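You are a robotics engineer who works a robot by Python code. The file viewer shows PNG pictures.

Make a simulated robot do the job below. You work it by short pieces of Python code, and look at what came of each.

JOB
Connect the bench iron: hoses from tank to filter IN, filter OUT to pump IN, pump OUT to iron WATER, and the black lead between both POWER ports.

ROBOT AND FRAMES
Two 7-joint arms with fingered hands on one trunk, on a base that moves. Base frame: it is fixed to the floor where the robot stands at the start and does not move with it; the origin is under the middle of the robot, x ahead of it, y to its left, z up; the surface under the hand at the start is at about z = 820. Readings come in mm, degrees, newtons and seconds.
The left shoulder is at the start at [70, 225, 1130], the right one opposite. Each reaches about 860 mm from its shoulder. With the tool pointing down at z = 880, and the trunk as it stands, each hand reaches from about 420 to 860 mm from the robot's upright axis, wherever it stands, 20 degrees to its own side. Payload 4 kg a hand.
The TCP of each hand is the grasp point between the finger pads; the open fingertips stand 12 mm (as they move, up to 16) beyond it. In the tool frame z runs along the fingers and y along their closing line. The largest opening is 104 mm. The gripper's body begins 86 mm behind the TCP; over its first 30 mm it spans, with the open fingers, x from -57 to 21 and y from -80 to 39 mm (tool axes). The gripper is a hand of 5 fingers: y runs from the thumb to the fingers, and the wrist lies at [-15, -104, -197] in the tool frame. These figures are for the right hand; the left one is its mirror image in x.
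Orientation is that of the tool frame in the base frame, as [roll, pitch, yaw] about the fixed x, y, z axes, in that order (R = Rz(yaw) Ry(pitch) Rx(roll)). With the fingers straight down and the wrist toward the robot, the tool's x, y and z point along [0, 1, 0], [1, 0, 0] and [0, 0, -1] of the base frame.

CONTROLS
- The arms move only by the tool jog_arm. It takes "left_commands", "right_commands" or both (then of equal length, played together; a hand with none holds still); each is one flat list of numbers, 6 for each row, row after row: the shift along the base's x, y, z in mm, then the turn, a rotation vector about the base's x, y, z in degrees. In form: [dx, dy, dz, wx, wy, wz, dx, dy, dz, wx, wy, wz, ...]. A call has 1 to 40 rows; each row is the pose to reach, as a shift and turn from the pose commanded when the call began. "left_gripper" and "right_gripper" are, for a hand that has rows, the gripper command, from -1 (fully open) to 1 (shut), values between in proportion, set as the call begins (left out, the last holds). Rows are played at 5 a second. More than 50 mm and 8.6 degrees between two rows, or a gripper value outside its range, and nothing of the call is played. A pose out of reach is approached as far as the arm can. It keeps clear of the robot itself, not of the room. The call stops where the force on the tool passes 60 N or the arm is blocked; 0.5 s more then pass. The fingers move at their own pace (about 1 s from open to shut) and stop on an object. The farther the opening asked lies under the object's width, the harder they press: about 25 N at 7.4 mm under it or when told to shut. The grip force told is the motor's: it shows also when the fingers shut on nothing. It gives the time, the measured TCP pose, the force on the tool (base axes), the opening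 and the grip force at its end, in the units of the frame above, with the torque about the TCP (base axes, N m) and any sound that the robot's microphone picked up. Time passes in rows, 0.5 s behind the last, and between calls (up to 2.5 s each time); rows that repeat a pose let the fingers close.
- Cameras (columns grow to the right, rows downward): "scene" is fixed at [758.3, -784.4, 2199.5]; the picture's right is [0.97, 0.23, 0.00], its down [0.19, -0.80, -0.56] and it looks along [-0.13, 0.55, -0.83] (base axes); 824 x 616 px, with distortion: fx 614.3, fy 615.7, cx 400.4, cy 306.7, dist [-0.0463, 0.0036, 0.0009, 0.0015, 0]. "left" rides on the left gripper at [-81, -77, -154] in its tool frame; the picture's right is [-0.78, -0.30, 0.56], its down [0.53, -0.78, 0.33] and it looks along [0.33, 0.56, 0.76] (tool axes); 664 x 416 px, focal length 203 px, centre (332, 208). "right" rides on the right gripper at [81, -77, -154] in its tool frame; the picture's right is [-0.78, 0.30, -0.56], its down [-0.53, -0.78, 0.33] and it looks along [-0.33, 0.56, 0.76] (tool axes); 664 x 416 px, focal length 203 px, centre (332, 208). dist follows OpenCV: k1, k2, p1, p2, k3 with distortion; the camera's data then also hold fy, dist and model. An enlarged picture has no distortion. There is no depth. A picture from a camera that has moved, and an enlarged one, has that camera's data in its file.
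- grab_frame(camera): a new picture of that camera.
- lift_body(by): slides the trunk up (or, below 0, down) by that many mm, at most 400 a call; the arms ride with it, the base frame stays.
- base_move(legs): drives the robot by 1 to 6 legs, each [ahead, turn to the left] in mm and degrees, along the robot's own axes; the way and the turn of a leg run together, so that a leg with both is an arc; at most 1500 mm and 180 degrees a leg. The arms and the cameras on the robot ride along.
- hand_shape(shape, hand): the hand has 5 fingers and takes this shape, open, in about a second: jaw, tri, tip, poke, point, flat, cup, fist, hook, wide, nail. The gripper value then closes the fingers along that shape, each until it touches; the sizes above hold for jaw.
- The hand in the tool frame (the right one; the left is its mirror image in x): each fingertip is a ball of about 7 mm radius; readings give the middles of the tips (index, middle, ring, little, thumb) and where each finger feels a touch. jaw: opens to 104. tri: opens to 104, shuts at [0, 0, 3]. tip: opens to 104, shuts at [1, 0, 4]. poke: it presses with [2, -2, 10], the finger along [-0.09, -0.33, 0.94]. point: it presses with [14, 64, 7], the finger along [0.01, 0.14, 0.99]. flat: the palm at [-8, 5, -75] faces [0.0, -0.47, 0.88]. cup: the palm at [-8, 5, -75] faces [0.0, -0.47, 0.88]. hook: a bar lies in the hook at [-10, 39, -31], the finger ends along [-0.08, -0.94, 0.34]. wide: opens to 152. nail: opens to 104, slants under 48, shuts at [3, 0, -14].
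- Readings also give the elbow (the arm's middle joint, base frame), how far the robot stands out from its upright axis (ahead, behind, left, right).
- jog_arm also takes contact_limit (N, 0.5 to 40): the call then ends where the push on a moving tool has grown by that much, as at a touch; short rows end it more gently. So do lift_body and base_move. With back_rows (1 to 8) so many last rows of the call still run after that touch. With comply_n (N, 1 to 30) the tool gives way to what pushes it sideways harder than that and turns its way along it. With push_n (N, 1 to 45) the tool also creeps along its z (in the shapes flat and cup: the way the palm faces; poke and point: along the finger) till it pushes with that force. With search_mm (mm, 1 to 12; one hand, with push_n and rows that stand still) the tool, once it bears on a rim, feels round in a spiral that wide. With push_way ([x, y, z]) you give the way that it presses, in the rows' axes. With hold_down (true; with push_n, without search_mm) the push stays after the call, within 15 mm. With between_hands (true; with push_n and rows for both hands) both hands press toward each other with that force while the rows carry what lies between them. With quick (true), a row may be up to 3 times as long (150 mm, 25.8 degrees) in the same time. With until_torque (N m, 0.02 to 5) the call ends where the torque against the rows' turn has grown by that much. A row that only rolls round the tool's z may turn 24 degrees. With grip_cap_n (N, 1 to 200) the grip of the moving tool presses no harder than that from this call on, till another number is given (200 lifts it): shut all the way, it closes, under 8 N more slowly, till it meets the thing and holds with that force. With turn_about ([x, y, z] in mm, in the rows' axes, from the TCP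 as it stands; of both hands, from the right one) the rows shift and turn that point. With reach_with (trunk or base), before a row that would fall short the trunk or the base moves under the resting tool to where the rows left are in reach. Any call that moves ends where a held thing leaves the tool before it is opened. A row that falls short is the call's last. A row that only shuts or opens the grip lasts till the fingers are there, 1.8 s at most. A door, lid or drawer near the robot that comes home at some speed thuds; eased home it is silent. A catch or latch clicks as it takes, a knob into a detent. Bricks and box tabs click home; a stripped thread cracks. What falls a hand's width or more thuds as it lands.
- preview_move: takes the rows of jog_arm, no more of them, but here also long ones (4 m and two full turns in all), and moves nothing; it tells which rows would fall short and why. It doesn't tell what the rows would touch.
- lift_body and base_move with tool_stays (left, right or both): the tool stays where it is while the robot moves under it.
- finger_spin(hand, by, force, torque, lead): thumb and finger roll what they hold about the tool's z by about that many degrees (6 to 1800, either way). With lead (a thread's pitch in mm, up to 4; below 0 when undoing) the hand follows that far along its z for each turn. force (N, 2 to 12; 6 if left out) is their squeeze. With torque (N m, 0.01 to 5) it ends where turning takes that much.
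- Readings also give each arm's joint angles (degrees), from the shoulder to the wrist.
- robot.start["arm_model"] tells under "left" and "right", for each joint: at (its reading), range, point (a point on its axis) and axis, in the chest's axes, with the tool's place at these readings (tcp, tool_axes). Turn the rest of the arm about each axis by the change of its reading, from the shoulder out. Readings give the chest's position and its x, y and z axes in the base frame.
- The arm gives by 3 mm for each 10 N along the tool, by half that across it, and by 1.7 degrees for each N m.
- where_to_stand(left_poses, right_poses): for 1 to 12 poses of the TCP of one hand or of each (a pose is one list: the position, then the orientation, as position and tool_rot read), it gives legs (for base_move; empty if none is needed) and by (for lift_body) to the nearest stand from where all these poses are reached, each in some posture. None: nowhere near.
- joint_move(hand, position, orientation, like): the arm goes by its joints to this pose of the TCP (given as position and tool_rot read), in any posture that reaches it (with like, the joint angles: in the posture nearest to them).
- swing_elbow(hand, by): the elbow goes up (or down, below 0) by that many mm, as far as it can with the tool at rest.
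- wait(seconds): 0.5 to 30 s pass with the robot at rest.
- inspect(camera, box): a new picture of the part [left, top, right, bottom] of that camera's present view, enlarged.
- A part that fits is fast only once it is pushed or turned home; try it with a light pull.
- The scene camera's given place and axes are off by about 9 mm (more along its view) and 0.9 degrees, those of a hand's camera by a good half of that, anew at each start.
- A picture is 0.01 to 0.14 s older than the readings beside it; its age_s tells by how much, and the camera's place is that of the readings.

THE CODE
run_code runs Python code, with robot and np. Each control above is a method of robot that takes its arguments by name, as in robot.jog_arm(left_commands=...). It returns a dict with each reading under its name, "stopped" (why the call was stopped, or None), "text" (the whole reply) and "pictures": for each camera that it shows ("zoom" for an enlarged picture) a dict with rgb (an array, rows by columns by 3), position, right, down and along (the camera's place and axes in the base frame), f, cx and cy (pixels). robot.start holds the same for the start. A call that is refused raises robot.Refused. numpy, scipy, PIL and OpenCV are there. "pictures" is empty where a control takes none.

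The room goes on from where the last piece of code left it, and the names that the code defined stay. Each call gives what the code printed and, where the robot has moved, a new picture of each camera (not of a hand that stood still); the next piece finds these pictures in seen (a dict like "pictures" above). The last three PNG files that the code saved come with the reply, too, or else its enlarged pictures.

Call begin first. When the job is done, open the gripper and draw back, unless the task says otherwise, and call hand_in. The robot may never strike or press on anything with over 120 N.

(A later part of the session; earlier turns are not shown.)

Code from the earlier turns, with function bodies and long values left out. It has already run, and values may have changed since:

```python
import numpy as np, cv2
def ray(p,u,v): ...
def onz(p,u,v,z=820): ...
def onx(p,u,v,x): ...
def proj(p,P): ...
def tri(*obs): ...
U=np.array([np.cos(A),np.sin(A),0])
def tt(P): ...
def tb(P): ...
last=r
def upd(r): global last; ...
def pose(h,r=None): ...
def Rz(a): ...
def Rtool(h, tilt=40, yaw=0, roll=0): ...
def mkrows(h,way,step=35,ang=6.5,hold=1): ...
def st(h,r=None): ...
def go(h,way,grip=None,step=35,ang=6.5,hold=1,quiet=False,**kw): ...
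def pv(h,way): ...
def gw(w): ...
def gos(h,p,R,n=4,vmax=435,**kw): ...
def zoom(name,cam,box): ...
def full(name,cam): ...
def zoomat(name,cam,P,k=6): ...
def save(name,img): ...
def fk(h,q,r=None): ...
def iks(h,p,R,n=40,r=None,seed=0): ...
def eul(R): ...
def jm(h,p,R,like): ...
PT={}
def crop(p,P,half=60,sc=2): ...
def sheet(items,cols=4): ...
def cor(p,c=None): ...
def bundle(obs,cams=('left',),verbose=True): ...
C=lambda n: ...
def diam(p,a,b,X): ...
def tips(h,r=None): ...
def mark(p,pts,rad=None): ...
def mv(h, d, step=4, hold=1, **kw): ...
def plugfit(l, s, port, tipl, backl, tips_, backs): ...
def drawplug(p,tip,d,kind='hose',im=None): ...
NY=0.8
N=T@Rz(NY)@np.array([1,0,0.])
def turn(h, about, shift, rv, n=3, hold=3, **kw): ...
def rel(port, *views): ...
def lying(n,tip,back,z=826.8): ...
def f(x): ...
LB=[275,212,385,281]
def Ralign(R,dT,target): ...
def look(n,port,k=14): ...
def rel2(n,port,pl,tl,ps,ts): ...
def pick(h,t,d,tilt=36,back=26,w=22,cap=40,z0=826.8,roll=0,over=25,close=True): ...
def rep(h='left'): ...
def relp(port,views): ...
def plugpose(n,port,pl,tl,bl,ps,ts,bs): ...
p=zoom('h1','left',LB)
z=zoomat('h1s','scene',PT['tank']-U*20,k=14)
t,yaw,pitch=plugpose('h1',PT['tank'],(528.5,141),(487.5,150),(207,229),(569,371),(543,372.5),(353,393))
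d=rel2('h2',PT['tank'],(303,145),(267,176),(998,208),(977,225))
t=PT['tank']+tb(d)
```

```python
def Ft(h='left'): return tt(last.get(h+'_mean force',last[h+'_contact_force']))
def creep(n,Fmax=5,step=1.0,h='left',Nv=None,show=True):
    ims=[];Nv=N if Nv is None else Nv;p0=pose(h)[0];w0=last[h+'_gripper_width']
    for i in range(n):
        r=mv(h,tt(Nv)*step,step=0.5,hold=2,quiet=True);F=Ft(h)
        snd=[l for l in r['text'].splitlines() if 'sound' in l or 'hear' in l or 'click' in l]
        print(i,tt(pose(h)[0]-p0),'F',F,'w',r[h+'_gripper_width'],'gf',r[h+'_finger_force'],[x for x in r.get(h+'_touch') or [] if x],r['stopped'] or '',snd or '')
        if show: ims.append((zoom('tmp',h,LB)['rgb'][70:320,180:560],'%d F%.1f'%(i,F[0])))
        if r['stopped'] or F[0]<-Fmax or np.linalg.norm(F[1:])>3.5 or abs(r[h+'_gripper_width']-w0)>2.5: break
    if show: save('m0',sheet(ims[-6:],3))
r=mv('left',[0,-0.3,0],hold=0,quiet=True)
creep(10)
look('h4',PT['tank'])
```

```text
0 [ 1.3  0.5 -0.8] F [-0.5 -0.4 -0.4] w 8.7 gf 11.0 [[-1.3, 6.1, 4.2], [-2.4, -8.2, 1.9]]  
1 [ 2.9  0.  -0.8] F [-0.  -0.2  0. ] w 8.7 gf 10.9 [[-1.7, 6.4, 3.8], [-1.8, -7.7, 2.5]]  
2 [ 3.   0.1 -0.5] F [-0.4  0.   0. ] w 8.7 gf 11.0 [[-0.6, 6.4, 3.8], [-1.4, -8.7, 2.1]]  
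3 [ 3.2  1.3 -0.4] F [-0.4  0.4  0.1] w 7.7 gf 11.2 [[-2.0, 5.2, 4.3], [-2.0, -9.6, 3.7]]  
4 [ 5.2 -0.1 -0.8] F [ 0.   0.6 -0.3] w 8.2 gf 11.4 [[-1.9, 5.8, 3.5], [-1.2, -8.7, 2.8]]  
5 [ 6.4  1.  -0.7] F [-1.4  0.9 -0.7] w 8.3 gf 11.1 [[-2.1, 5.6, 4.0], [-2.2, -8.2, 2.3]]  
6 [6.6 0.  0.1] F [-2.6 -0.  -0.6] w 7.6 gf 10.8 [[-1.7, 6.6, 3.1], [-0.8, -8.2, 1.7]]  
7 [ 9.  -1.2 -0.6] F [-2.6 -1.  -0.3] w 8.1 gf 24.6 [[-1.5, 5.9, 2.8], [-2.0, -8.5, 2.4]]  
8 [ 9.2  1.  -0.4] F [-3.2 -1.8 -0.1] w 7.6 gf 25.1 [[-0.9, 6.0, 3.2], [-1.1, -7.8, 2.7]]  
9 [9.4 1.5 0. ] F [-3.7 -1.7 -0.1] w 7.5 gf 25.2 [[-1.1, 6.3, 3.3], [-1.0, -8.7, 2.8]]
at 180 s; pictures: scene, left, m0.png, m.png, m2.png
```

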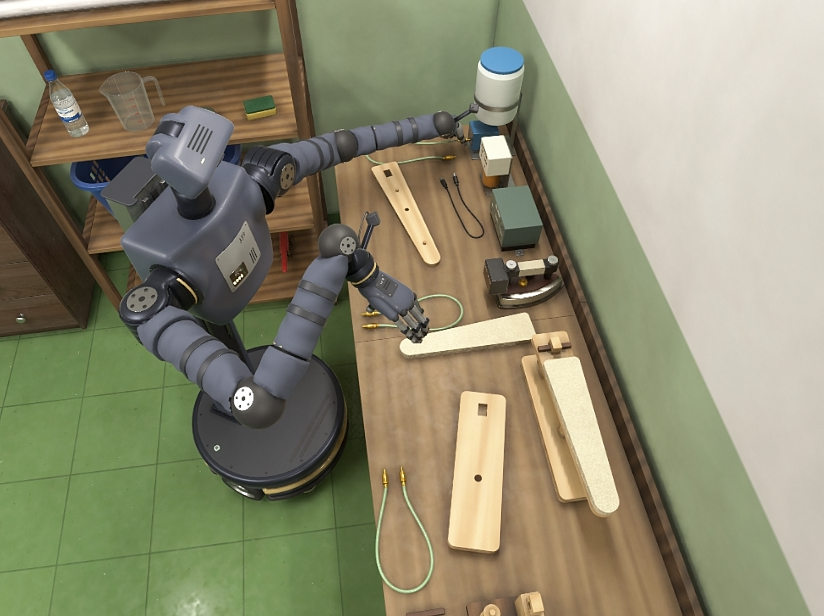

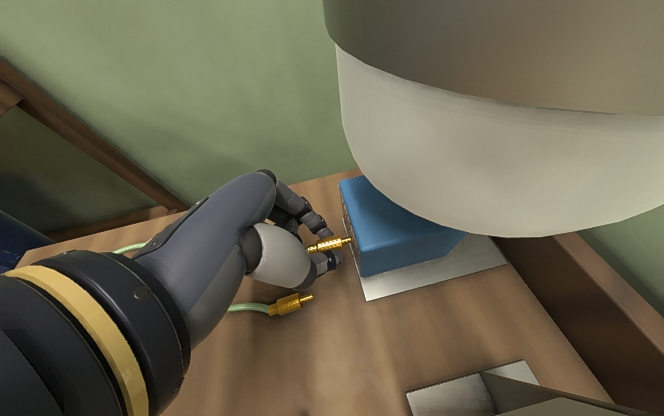

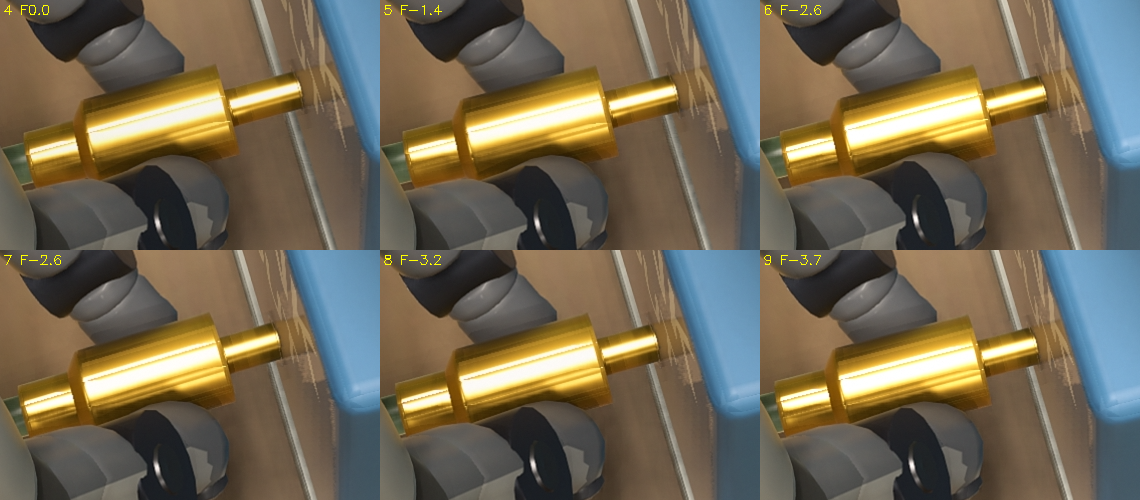

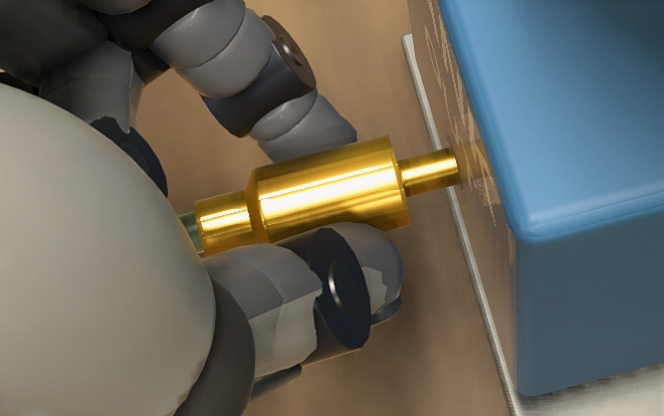

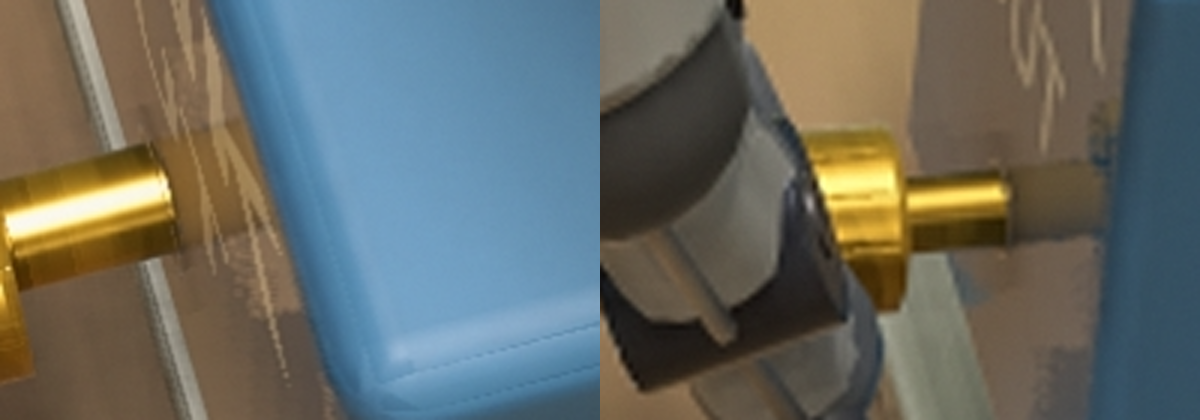

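```python
r=mv('left',[0,-0.5,0],hold=0,quiet=True)
creep(14,Fmax=13)
look('h4',PT['tank'])
print(last['text'])
```

```text
0 [ 0.1 -0.   0.1] F [-3.2 -1.4 -0.1] w 7.5 gf 24.8 [[-0.8, 6.1, 3.4], [-0.8, -8.1, 1.9]]  
1 [1.1 0.4 0.8] F [-3.8 -0.9 -1.1] w 7.6 gf 25.2 [[-0.9, 6.8, 3.6], [-0.8, -8.2, 1.6]]  
2 [1.6 0.5 1. ] F [-4.7 -0.6 -1.5] w 7.6 gf 25.2 [[-1.2, 6.8, 2.8], [-1.6, -8.3, 2.1]]  
3 [2.3 0.6 0.3] F [-6.  -1.4 -0.7] w 7.5 gf 25.3 [[-1.0, 7.0, 4.0], [-1.3, -8.4, 2.5]]  
4 [2.3 0.5 0.1] F [-6.4 -0.8 -0.4] w 7.5 gf 25.3 [[-1.5, 6.5, 2.8], [-1.0, -8.3, 1.9]]  
5 [3.4 0.4 1.5] F [-7.6 -0.8 -0.2] w 7.5 gf 24.7 [[-1.4, 6.8, 2.9], [0.7, -8.3, 1.7]]  
6 [3.6 0.5 1.3] F [-8.2 -0.3 -0.9] w 7.6 gf 25.4 [[-1.3, 6.6, 3.6], [-0.5, -7.7, 1.9]]  
7 [ 3.3 -0.   0.6] F [-9.5 -0.9 -0.1] w 7.6 gf 25.2 [[-0.5, 7.1, 3.4], [-1.2, -8.3, 2.3]]  
8 [3.8 0.7 1. ] F [-11.1  -1.6  -0. ] w 7.6 gf 25.5 [[-1.4, 7.2, 3.4], [0.0, -7.7, 2.1]]  
9 [4.3 0.5 0.9] F [-11.8  -1.4  -0.2] w 7.6 gf 25.2 [[-1.1, 6.1, 2.8], [0.1, -8.6, 2.0]]  
10 [ 6.9  0.6 -0.1] F [-8.7 -1.6 -0.7] w 7.6 gf 24.8 [[-0.1, 5.6, 3.1], [-1.0, -8.1, 2.5]]  ['heard: snap']
11 [7.4 0.6 0.2] F [-9.1 -1.6 -1. ] w 7.6 gf 25.4 [[-1.3, 5.9, 3.5], [-1.1, -8.0, 0.9]]  
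12 [8.2 1.8 0.4] F [-11.1  -1.4  -1.3] w 7.7 gf 24.8 [[-1.5, 7.0, 2.4], [-1.1, -8.5, 2.0]]  
13 [8.4 1.8 0.3] F [-12.9  -1.5  -1.7] w 7.7 gf 25.2 [[-0.5, 5.5, 2.6], [-0.6, -8.1, 2.1]]  
clock: 193.4
left_position: [578.7, 801.5, 865.2]
left_tool_rot: [179.6, 27.9, -153.5]
left_contact_force: [-10.4, -5.6, -2.4]
left_mean force: [-11.52, -6.04, -1.74]
left_ft_torque: [0.02, -0.01, -0.04]
left_gripper_width: 7.7
left_finger_force: 25.2
left_shape: tip
left_fingertips: [[-1.0, 10.0, 3.6], [9.5, -2.6, -59.6], [24.8, -4.3, -66.2], [36.3, -5.8, -70.7], [-0.8, -11.7, 1.5]]
left_touch: [[-0.5, 5.5, 2.6], -, -, -, [-0.6, -8.1, 2.1]]
left_joint angles: [10.0, 61.9, 15.8, 47.7, 13.5, -63.2, 102.4]
left_elbow: [284.4, 474.2, 1048.3]
right_position: [582.4, -129.1, 1171.4]
right_tool_rot: [-179.9, -0.1, 79.8]
right_contact_force: [-0.5, -0.3, 0.2]
right_mean force: [-0.32, 0.2, -0.39]
right_ft_torque: [0.02, 0.01, 0.01]
right_gripper_width: 103.6
right_finger_force: 0.0
right_shape: jaw
right_fingertips: [[5.9, 58.4, 2.2], [-10.4, 60.2, 3.3], [-27.7, 59.4, -0.1], [-43.0, 57.1, -19.3], [0.3, -59.4, 1.6]]
right_joint angles: [95.6, 19.0, -64.0, 103.1, -117.0, 109.1, -107.4]
right_elbow: [403.6, -390.6, 1229.7]
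left joints allow a turn about the tool's z of: [100.0, -30.0]
trunk travel left (down, up): [-687.0, 253.0]
robot x, y, heading: [76.5, -13.9, -10.3]
stands out: [593.0, 270.0, 918.0, 386.0]
chest position: [77.0, -14.9, 1191.3]
chest axes: [[0.9843, -0.1764, 0.0013], [0.1764, 0.9843, 0.0008], [-0.0014, -0.0006, 1.0]]
at 193 s; pictures: scene, left, m0.png, m.png, m2.png
```

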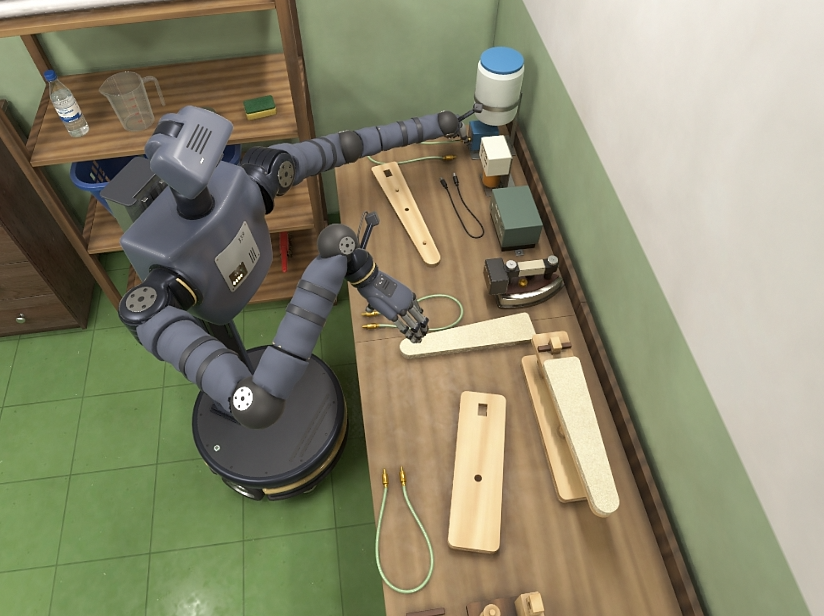

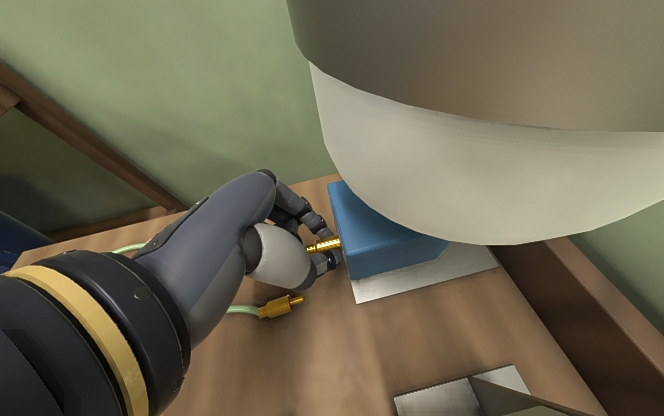

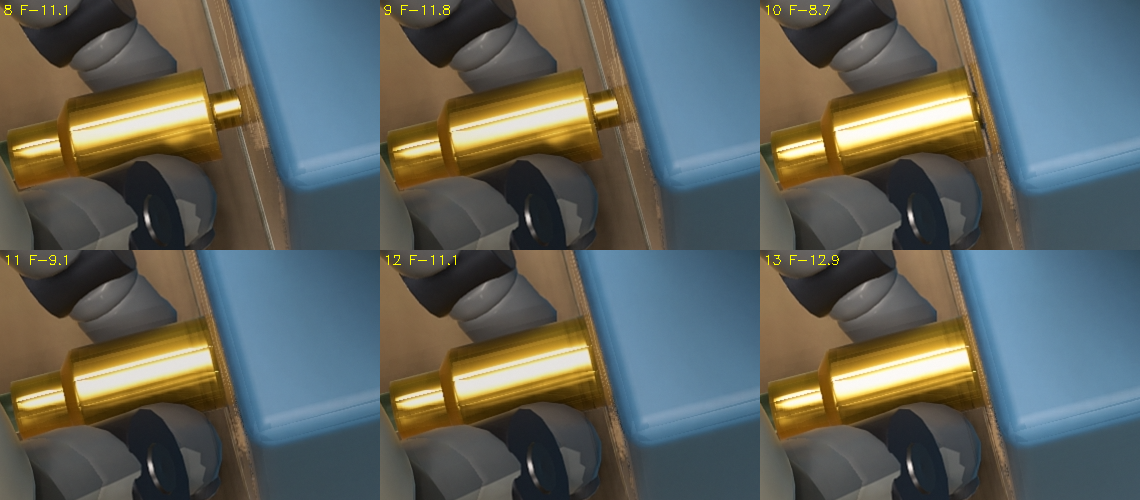

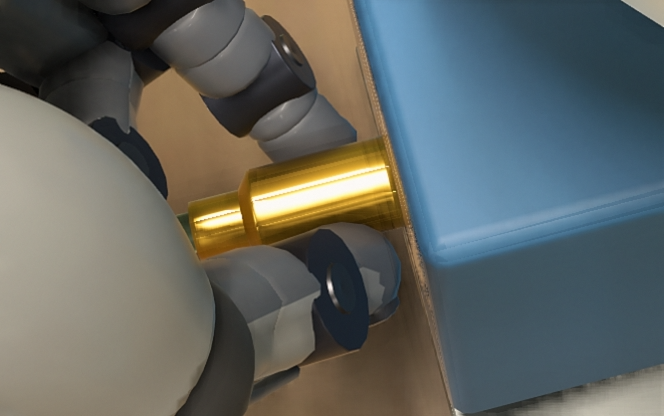

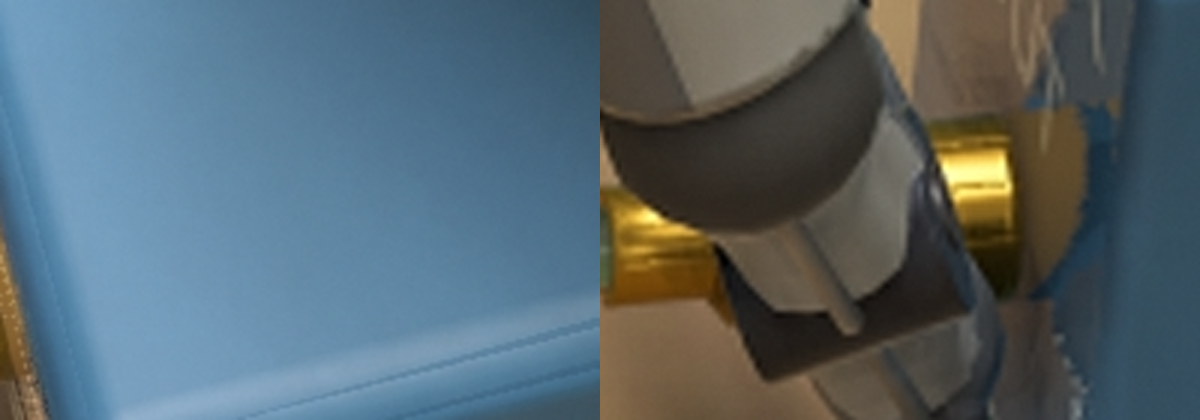

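```python
def unload(h='left',pull=2.0,Nv=None):
    Nv=N if Nv is None else Nv;p0=pose(h)[0]
    for i in range(14):
        F=Ft(h)@tt(Nv)
        if F>pull-0.6: break
        s=float(np.clip((pull-F)*0.35,0.5,2.5))
        r=mv(h,-tt(Nv)*s,step=0.8,hold=2,quiet=True)
        print(tt(pose(h)[0]-p0),Ft(h),[l for l in r['text'].splitlines() if 'heard' in l] or '')
unload()
p=zoom('tmp','left',LB);save('m',p['rgb'])
r=mv('left',tt(N)*1.0,hold=1,quiet=True)
r=mv('left',[0,0,0],grip=gw(26),hold=5)
r=mv('left',[-25,0,40],step=10)
r=mv('left',[-50,-30,20],step=20)
z=zoomat('tmp','scene',tb([700,500,850]),k=4);save('m2',z['rgb'])
```

```text
[-0.4 -0.1  0. ] [-9.4 -1.6 -1.4] 
[-1.  -2.  -0.7] [-4.6 -0.7 -1.4] 
[-1.4 -2.3 -0.8] [-2.   0.4 -2.1] 
[-2.4 -0.6 -1.1] [ 0.3 -0.2 -1.1] 
[-2.6 -0.9 -1.1] [ 1.5  0.5 -1.7] 
left tcp_t [826.6 536.6 865.4] elb_t [ 429.7  344.2 1045.7] F_t [ 0.6  0.1 -0.1] w 27.5 gf 0.1 q [6.4, 61.9, 18.3, 50.5, 14.0, -63.8, 103.2] stop None t 201.4
left tcp_t [801.1 537.  906.6] elb_t [ 398.1  374.6 1054.2] F_t [-0.5 -0.8  0.6] w 27.5 gf 0.2 q [-8.6, 63.7, 30.9, 63.3, 18.0, -71.3, 103.5] stop None t 203.1
left tcp_t [752.1 508.2 927.3] elb_t [ 350.6  383.6 1032.7] F_t [-0.7  1.  -0.1] w 27.5 gf 0.0 q [-22.2, 57.0, 45.9, 83.4, 16.0, -82.3, 104.0] stop None t 204.4
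at 204 s; pictures: scene, left, m.png, m2.png
```

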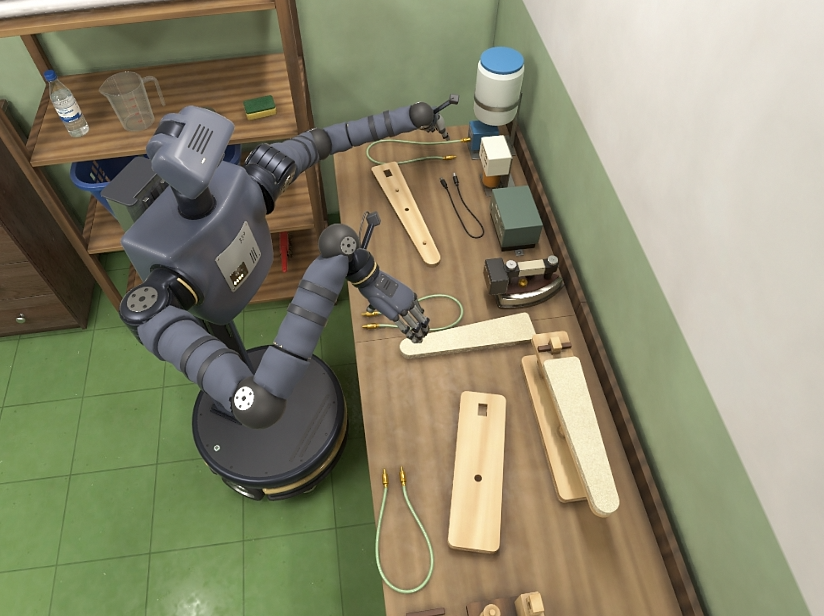

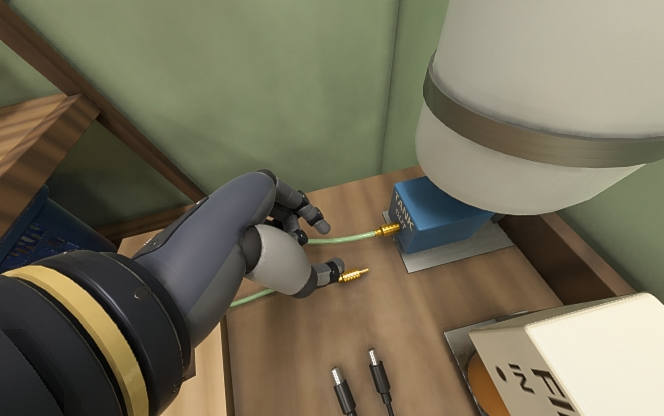

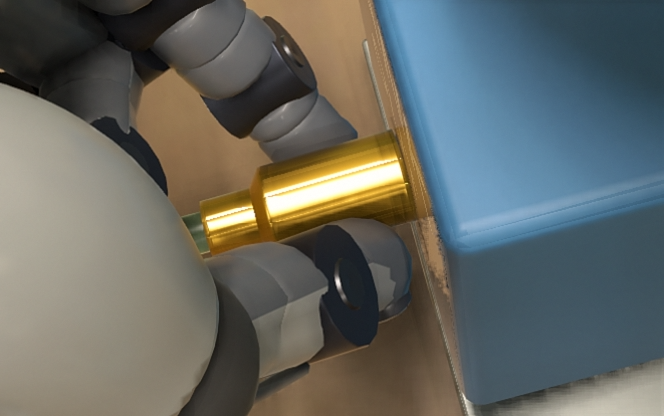

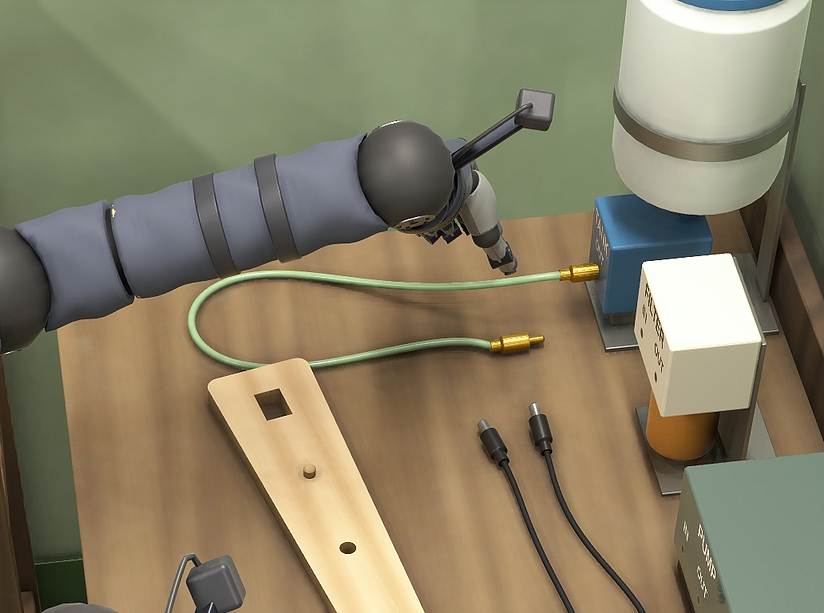

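```python
p=zoomat('q1','left',tb([780,495,827]),k=6)
p=zoomat('q2','left',tb([820,405,827]),k=3.5)
z=zoomat('q1s','scene',tb([800,440,827]),k=8)
```

```text
at 204 s; pictures: 385_zoom.png, 387_zoom.png, 389_zoom.png
```

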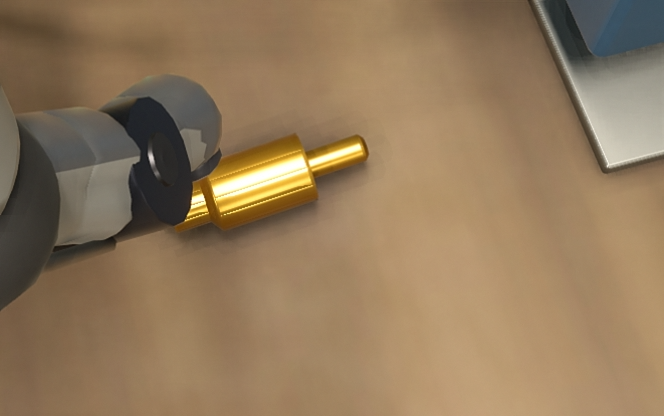

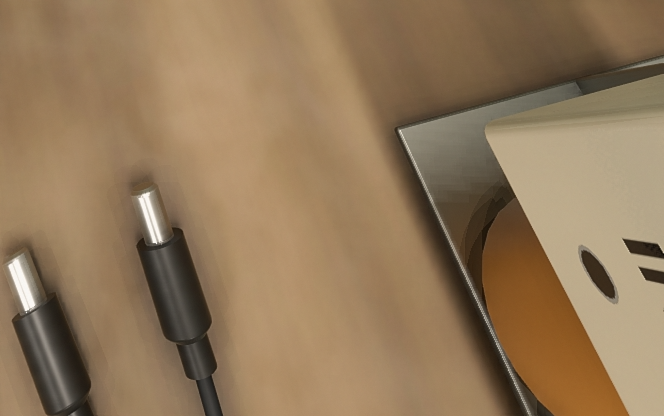

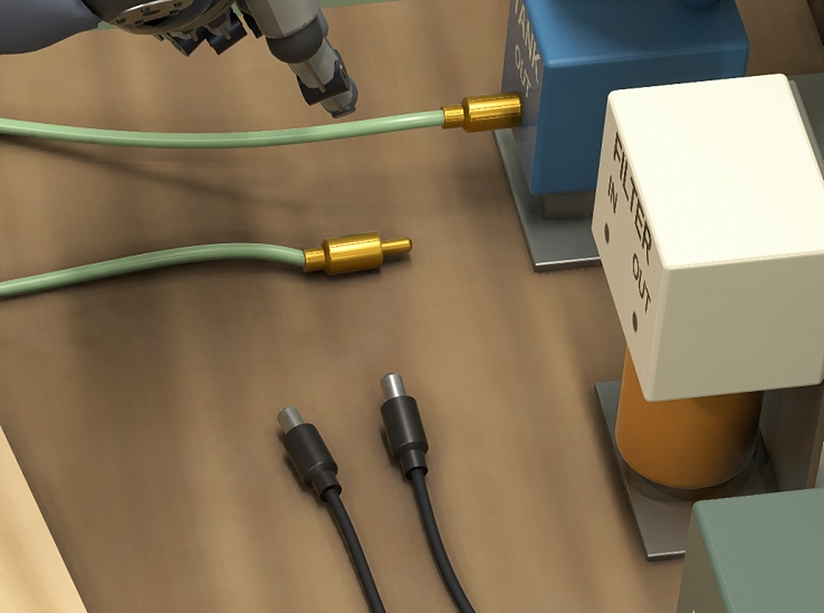

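```python
t,d,yaw=lying('q1',(365,147),(177,215));t2,d2,yaw2=lying('q1s',(411,244.5),(305,261))
print(tt(tri((C('q1'),365,147),(C('q1s'),411,244.5))[0]),tt(tri((C('q1'),177,215),(C('q1s'),305,261))[0]))
cn,e=tri((C('q2'),397,129),(C('q1s'),595,384));print('corner',tt(cn),e,tt(onz(C('q2'),397,129,823.4)),tt(onz(C('q1s'),648,556,823.4)),tt(onz(C('q1s'),595,384,823.4)))
print('bowl',[tt(onz(C('q1s'),u,v,840)) for u,v in [(616,440),(757,430),(690,487)]])
lying('q2',(143,187),(201,376));lying('q1s',(390,375),(415,470));lying('q1s',(287,410),(328,490))
r=pick('left',t,d,tilt=38,cap=20,over=30)
r=mv('left',[0,0,8],step=3,hold=1);rep()
p=zoom('h0','left',LB);save('m',p['rgb'])
```

```text
tip [794.8 502.4 826.8] len 44.873920572015436 yaw 6.189588819176918
tip [794.1 502.9 826.8] len 45.27347836856443 yaw 5.085165121213517
[794.3 502.3 827.3] [749.5 497.6 827.7]
corner [854.9 415.2 824. ] [0.9, 0.9] [856.1 415.1 823.4] [855.4 317.7 823.4] [854.1 415.4 823.4]
bowl [array([850.8, 366.1, 840. ]), array([907.4, 364.2, 840. ]), array([874.3, 336.6, 840. ])]
tip [771.  416.6 826.8] len 45.644237418423685 yaw 93.25136107216039
tip [771.9 428.  826.8] len 54.63506538838005 yaw 90.35630316909604
tip [727.3 413.6 826.8] len 47.52579012411594 yaw 100.57184043962897
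down [-0.5, 16.7, 3.8] [0.6, -18.4, 3.1] [None, None, None, None, [4.7, -20.3, 12.2]] [array([766.8, 517.2, 830.9]), array([769.3, 482.2, 830.6])] G [768.9 499.6 826.8]
left tcp_t [766.  500.5 833.3] elb_t [336.8 355.3 983.2] F_t [-0.1 -0.   0.8] w 9.6 gf 8.7 q [-16.9, 47.6, 36.2, 76.4, 3.1, -63.9, 117.1] stop None t 210.7
shut [-1.4, 9.3, 4.3] [0.3, -14.2, 3.6] [[-0.7, 5.8, 3.5], None, None, None, [-0.3, -8.6, 3.5]]
left tcp_t [766.3 501.6 840.3] elb_t [333.7 353.7 985.7] F_t [ 0.4 -0.4 -0.6] w 9.6 gf 8.7 q [-17.4, 47.8, 37.1, 77.5, 3.6, -64.9, 116.5] stop None t 211.7
   tips [-1.4, 9.3, 4.3] [0.3, -14.2, 3.6] touch [(0, [-1.4, 5.7, 3.6]), (4, [0.3, -7.5, 4.0])] z [np.float64(837.8), np.float64(837.2)]
at 212 s; pictures: scene, left, m.png
```

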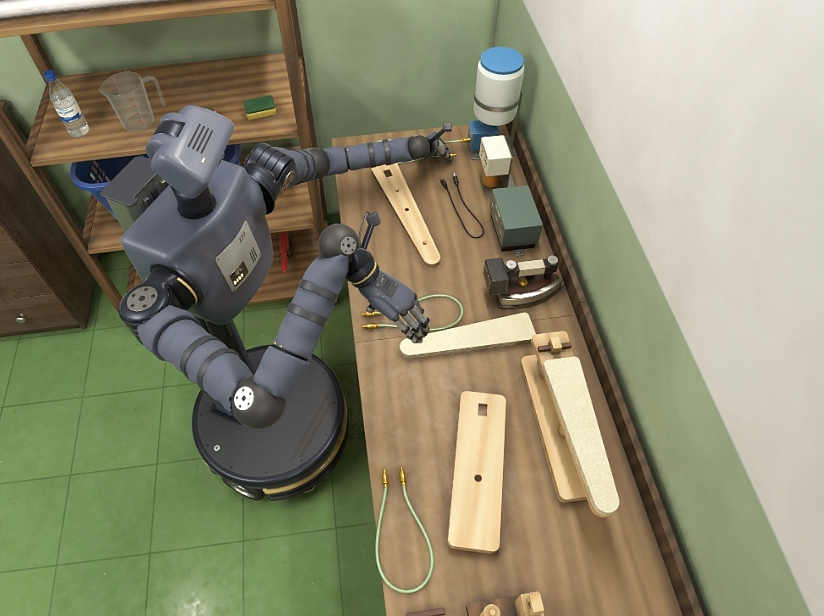

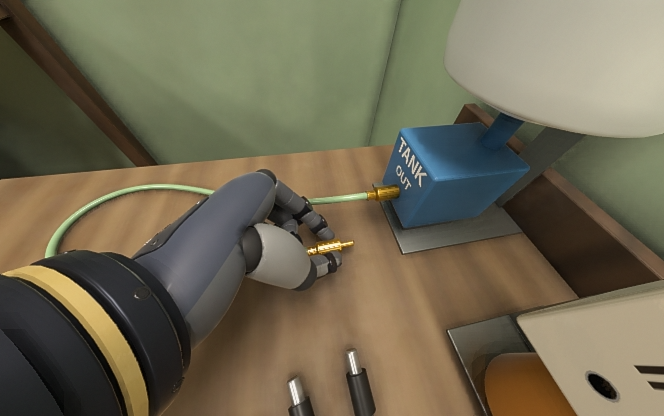

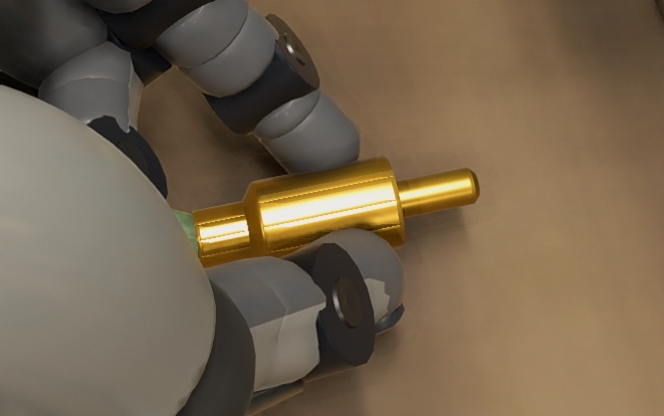

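```python
R=Rtool('left',38,-18);off=np.array([-0.6,-1.6,3.8])
r=go('left',[(tb([800,450,845])-R@off,None),(tb([835,417,842])-R@off,R),(tb([855.5,410.3,840])-R@off,R)],step=8,ang=4,hold=2)
print([tt(x) for x in tips('left')])
p=zoom('h0','left',LB);save('m',mark(p,[tb([855.3,415.2,823.4]),tb([855.5,380,823.4]),tb([890,415.6,823.4])]))
z=zoomat('h0s','scene',tb([835,410,870]),k=7);save('m2',z['rgb'])
```

```text
left tcp_t [853.7 411.2 842.4] elb_t [ 384.   345.9 1004.3] F_t [ 0.  -0.2 -0.7] w 9.6 gf 8.3 q [-6.6, 54.2, 22.9, 69.7, 17.1, -49.7, 100.0] stop None t 215.8
[array([860.2, 418.9, 839.9]), array([851.8, 397.2, 840.6])]
at 216 s; pictures: scene, left, m.png, m2.png
```

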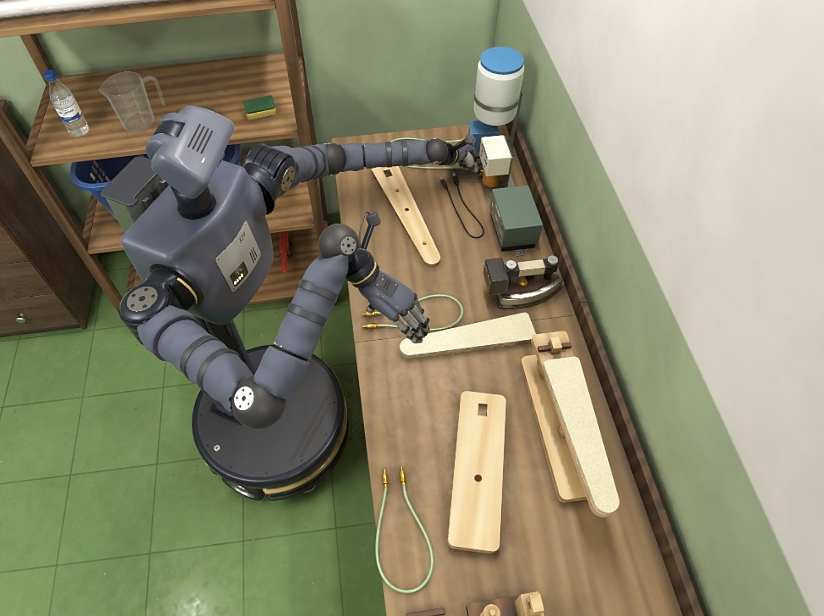

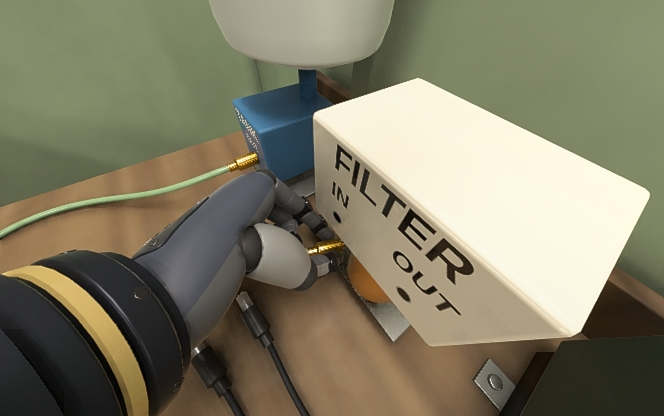

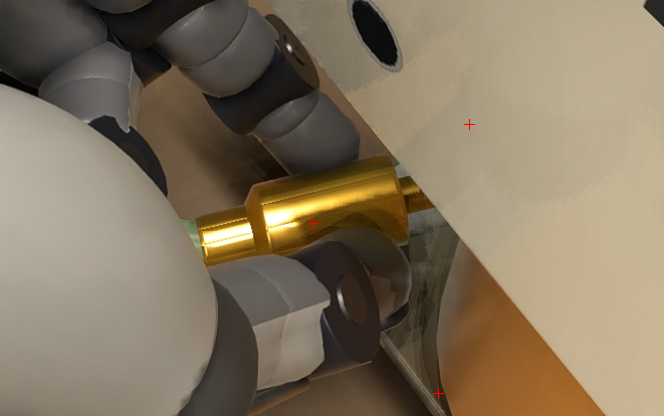

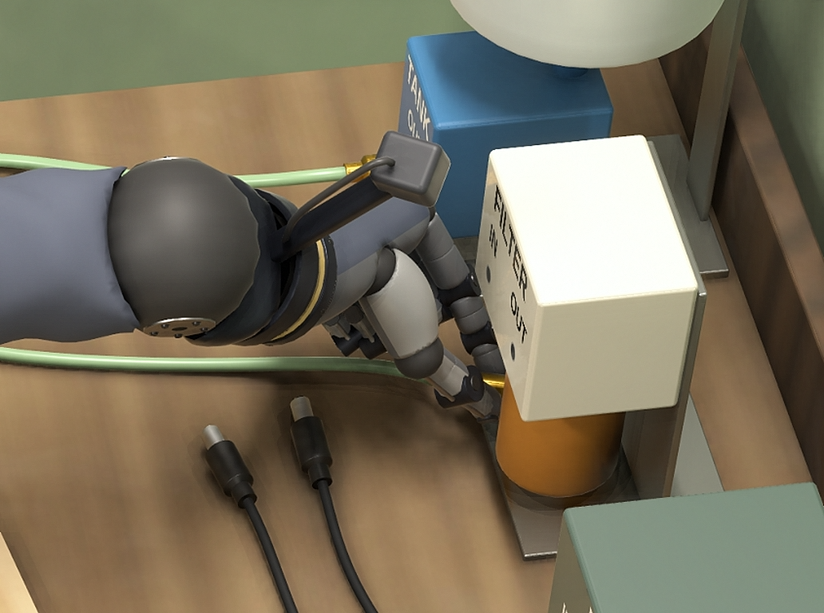

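```python
def reseat(ztar,h='left',nmax=7):
    r=mv(h,[0,0,-10],step=0.7,contact_limit=1.2,hold=2);rep(h)
    r=mv(h,[0,0,0],hold=5,grip=1,grip_cap_n=1.5,quiet=True);rep(h)
    ims=[(zoom('tmp',h,LB)['rgb'][60:350,180:560],'0')]
    for i in range(nmax):
        zc=np.mean(tips(h),0)[2]
        if zc<ztar+0.5 or Ft(h)[2]>5: break
        r=mv(h,[0,0,-float(np.clip(zc-ztar,0.8,1.5))],step=0.5,hold=3,quiet=True);print(Ft(h));rep(h)
        ims.append((zoom('tmp',h,LB)['rgb'][60:350,180:560],str(i+1)))
        if r['stopped']:print(r['stopped']);break
    save('m0',sheet(ims[-6:],3))
r=mv('left',[-1,1.7,0],step=1,hold=1)
reseat(830.7)
```

```text
left tcp_t [852.2 414.9 841.6] elb_t [ 383.2  349.7 1004.3] F_t [-0.6 -1.   0.1] w 9.6 gf 8.7 q [-6.8, 54.2, 23.1, 69.4, 17.2, -49.3, 99.8] stop None t 216.5
left tcp_t [852.1 414.1 836.1] elb_t [ 385.4  346.5 1000.6] F_t [-0.   1.   1.4] w 9.6 gf 8.8 q [-6.3, 53.7, 22.6, 68.4, 16.7, -48.4, 99.8] stop stopped in row 12 (left hand): the force on the tool changed by as much as was asked; the commanded pose now lies on the row's line, as far along as the tool got t 219.5
   tips [-1.4, 9.3, 4.3] [-1.0, -13.9, 3.6] touch [(0, [-1.1, 6.4, 3.5]), (4, [-1.5, -8.9, 4.5])] z [np.float64(833.6), np.float64(833.9)]
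   tips [-0.9, 10.4, 3.5] [-0.4, -15.1, 3.3] touch [(0, [-0.2, 5.1, 5.3]), (4, [0.2, -9.1, 4.7])] z [np.float64(832.2), np.float64(832.1)]
[-0.   0.5  2.1]
   tips [-0.9, 10.4, 3.5] [-0.4, -15.1, 3.3] touch [(0, [0.1, 6.1, 4.7]), (4, [0.1, -9.3, 4.2])] z [np.float64(832.0), np.float64(831.9)]
[-0.2  0.3  1.6]
   tips [-0.9, 10.4, 3.5] [-0.4, -15.1, 3.3] touch [(0, [0.0, 5.9, 5.6]), (4, [-0.2, -9.2, 3.4])] z [np.float64(832.2), np.float64(832.1)]
[-0.2  0.6  1.6]
   tips [-0.9, 10.4, 3.5] [0.1, -14.9, 3.7] touch [(0, [-0.6, 5.9, 3.8]), (4, [-0.6, -12.3, 5.9])] z [np.float64(830.2), np.float64(829.5)]
at 225 s; pictures: scene, left, m0.png
```

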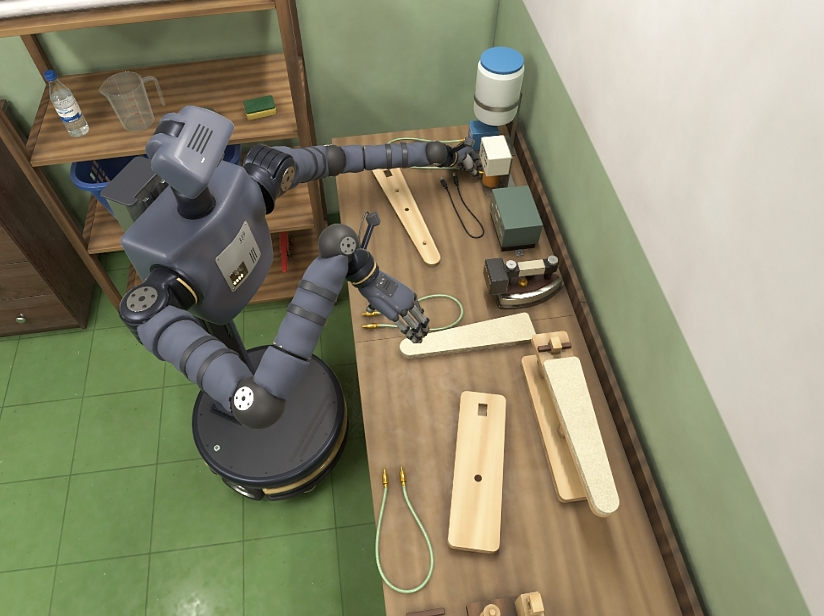

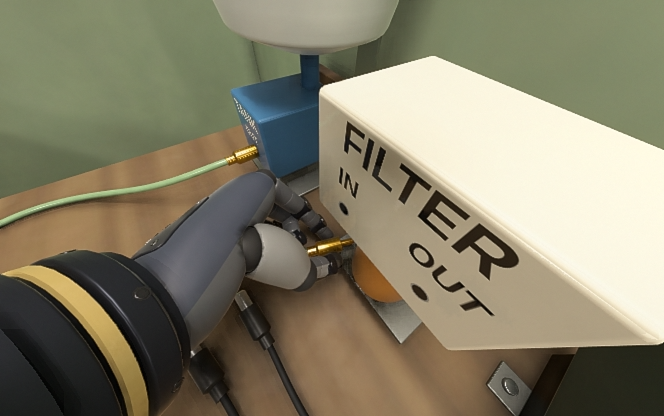

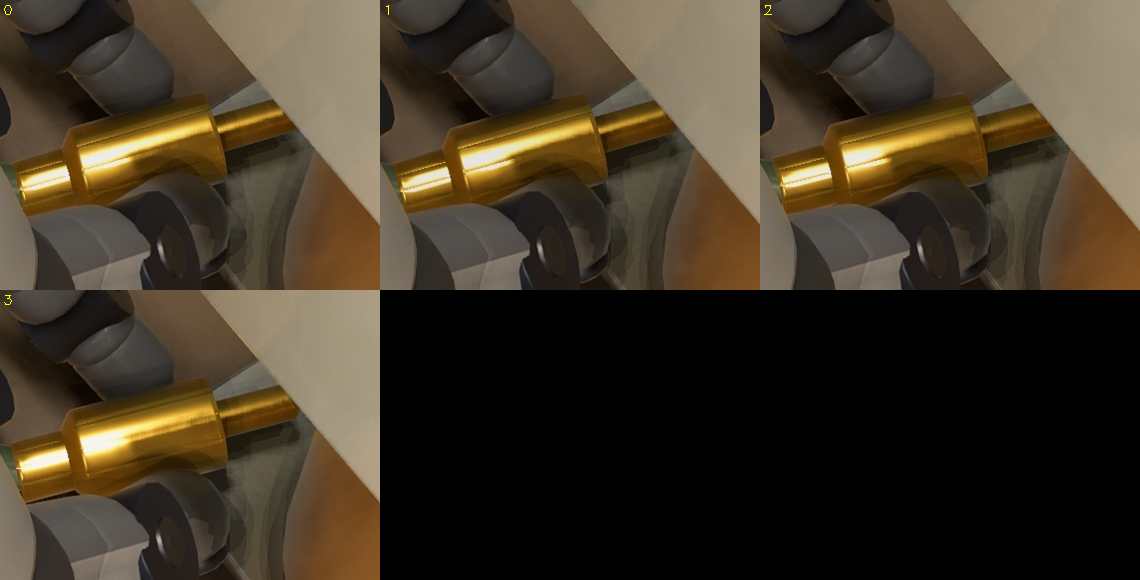

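```python
r=mv('left',[0,0,0],hold=6,grip=1,grip_cap_n=200);rep()
r=mv('left',[0,0,5],step=1.5,hold=1);rep()
R=Rtool('left',38,NY)
r=go('left',[(tb([820,420,842]),None),(tb([795,410,870]),R),(tb([795,392,926]),R)],step=9,ang=4,hold=3);rep()
p=zoom('h1','left',LB);save('m',p['rgb'])
z=zoomat('h1s','scene',PT['fin']-U*25,k=14);save('m2',z['rgb'])
```

```text
left tcp_t [852.2 414.1 832.2] elb_t [ 382.4  346.  1000.8] F_t [-1.1 -0.3  0.8] w 10.3 gf 11.6 q [-6.2, 53.4, 22.5, 68.1, 16.5, -48.0, 99.8] stop None t 226.5
   tips [-0.9, 10.4, 3.5] [-1.4, -13.9, 1.5] touch [(0, [-0.6, 7.2, 4.1]), (4, [0.1, -9.5, 2.5])] z [np.float64(830.0), np.float64(831.9)]
left tcp_t [852.6 414.  838.4] elb_t [ 381.9  348.6 1002.5] F_t [-0.6 -0.6 -0.9] w 10.3 gf 11.0 q [-6.5, 53.6, 22.9, 68.8, 16.7, -48.7, 99.7] stop None t 227.7
   tips [-0.9, 10.4, 3.5] [-0.3, -12.9, 2.5] touch [(0, [-0.9, 6.6, 4.4]), (4, [-1.5, -7.8, 2.7])] z [np.float64(836.2), np.float64(836.7)]
left tcp_t [795.4 392.1 925.1] elb_t [372.6 343.1 992. ] F_t [-0.  -0.2 -0. ] w 9.6 gf 11.3 q [-9.0, 50.8, 31.0, 93.5, 5.0, -83.4, 113.5] stop None t 231.6
   tips [-0.9, 10.4, 3.5] [-0.6, -13.7, 3.7] touch [(0, [-1.1, 6.1, 4.0]), (4, [0.2, -7.7, 3.2])] z [np.float64(922.9), np.float64(922.5)]
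at 232 s; pictures: scene, left, m.png, m2.png
```

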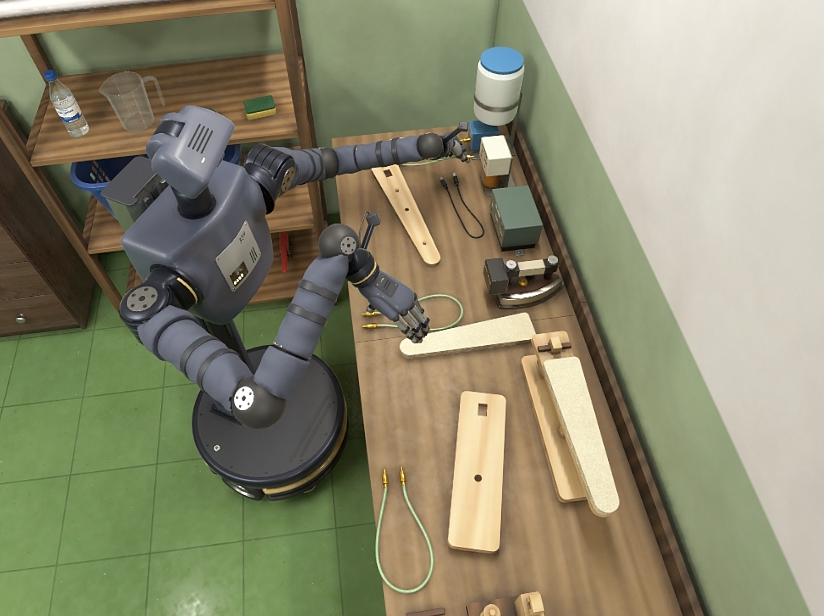

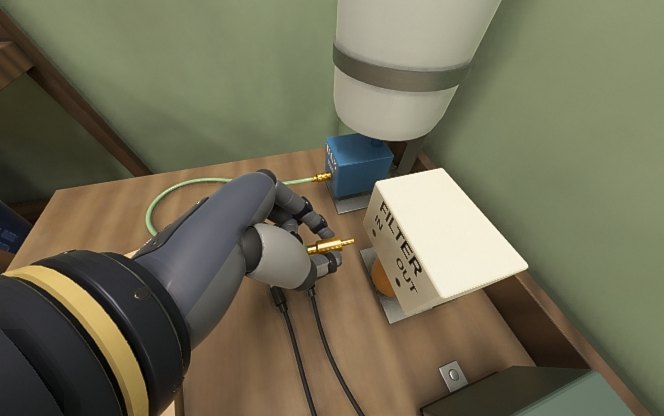

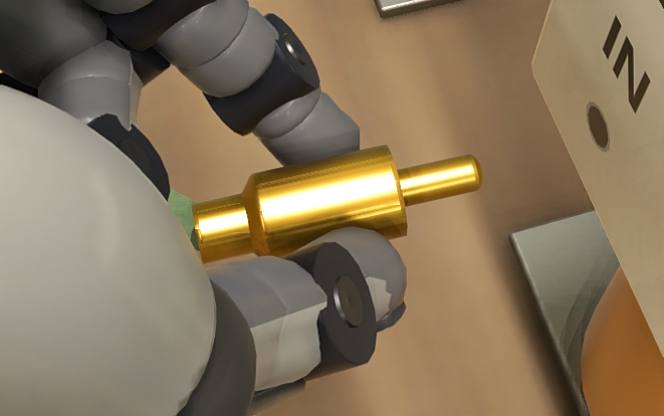

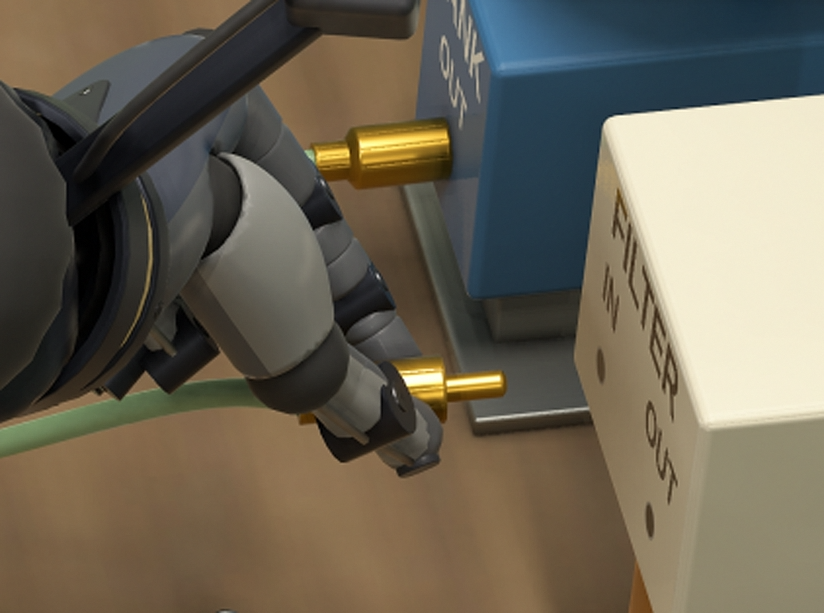

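```python
port=PT['fin']
t,yaw,pitch=plugpose('h1',port,(598,126),(477,172),(199,233),(600.5,364),(505,383),(299,403))
r=turn('left',t,tt(port-N*8-t),[0,pitch,NY-yaw],n=6)
p=zoom('h1','left',LB);save('m',p['rgb'])
z=zoomat('h1s','scene',port-U*20,k=14);save('m2',z['rgb'])
```

```text
tip-port [-22.   -2.4  -0.9] [0.2, 0.2] [0.2, 0.2] len 45.5 yaw -2.8 pitch 2.8
left tcp_t [807.1 393.1 927.3] elb_t [ 394.5  338.7 1006.1] F_t [ 0.1 -0.2 -0.3] w 9.6 gf 10.9 q [-2.5, 53.8, 24.9, 88.3, 4.9, -87.2, 115.1] stop None t 233.5
at 234 s; pictures: scene, left, m.png, m2.png
```

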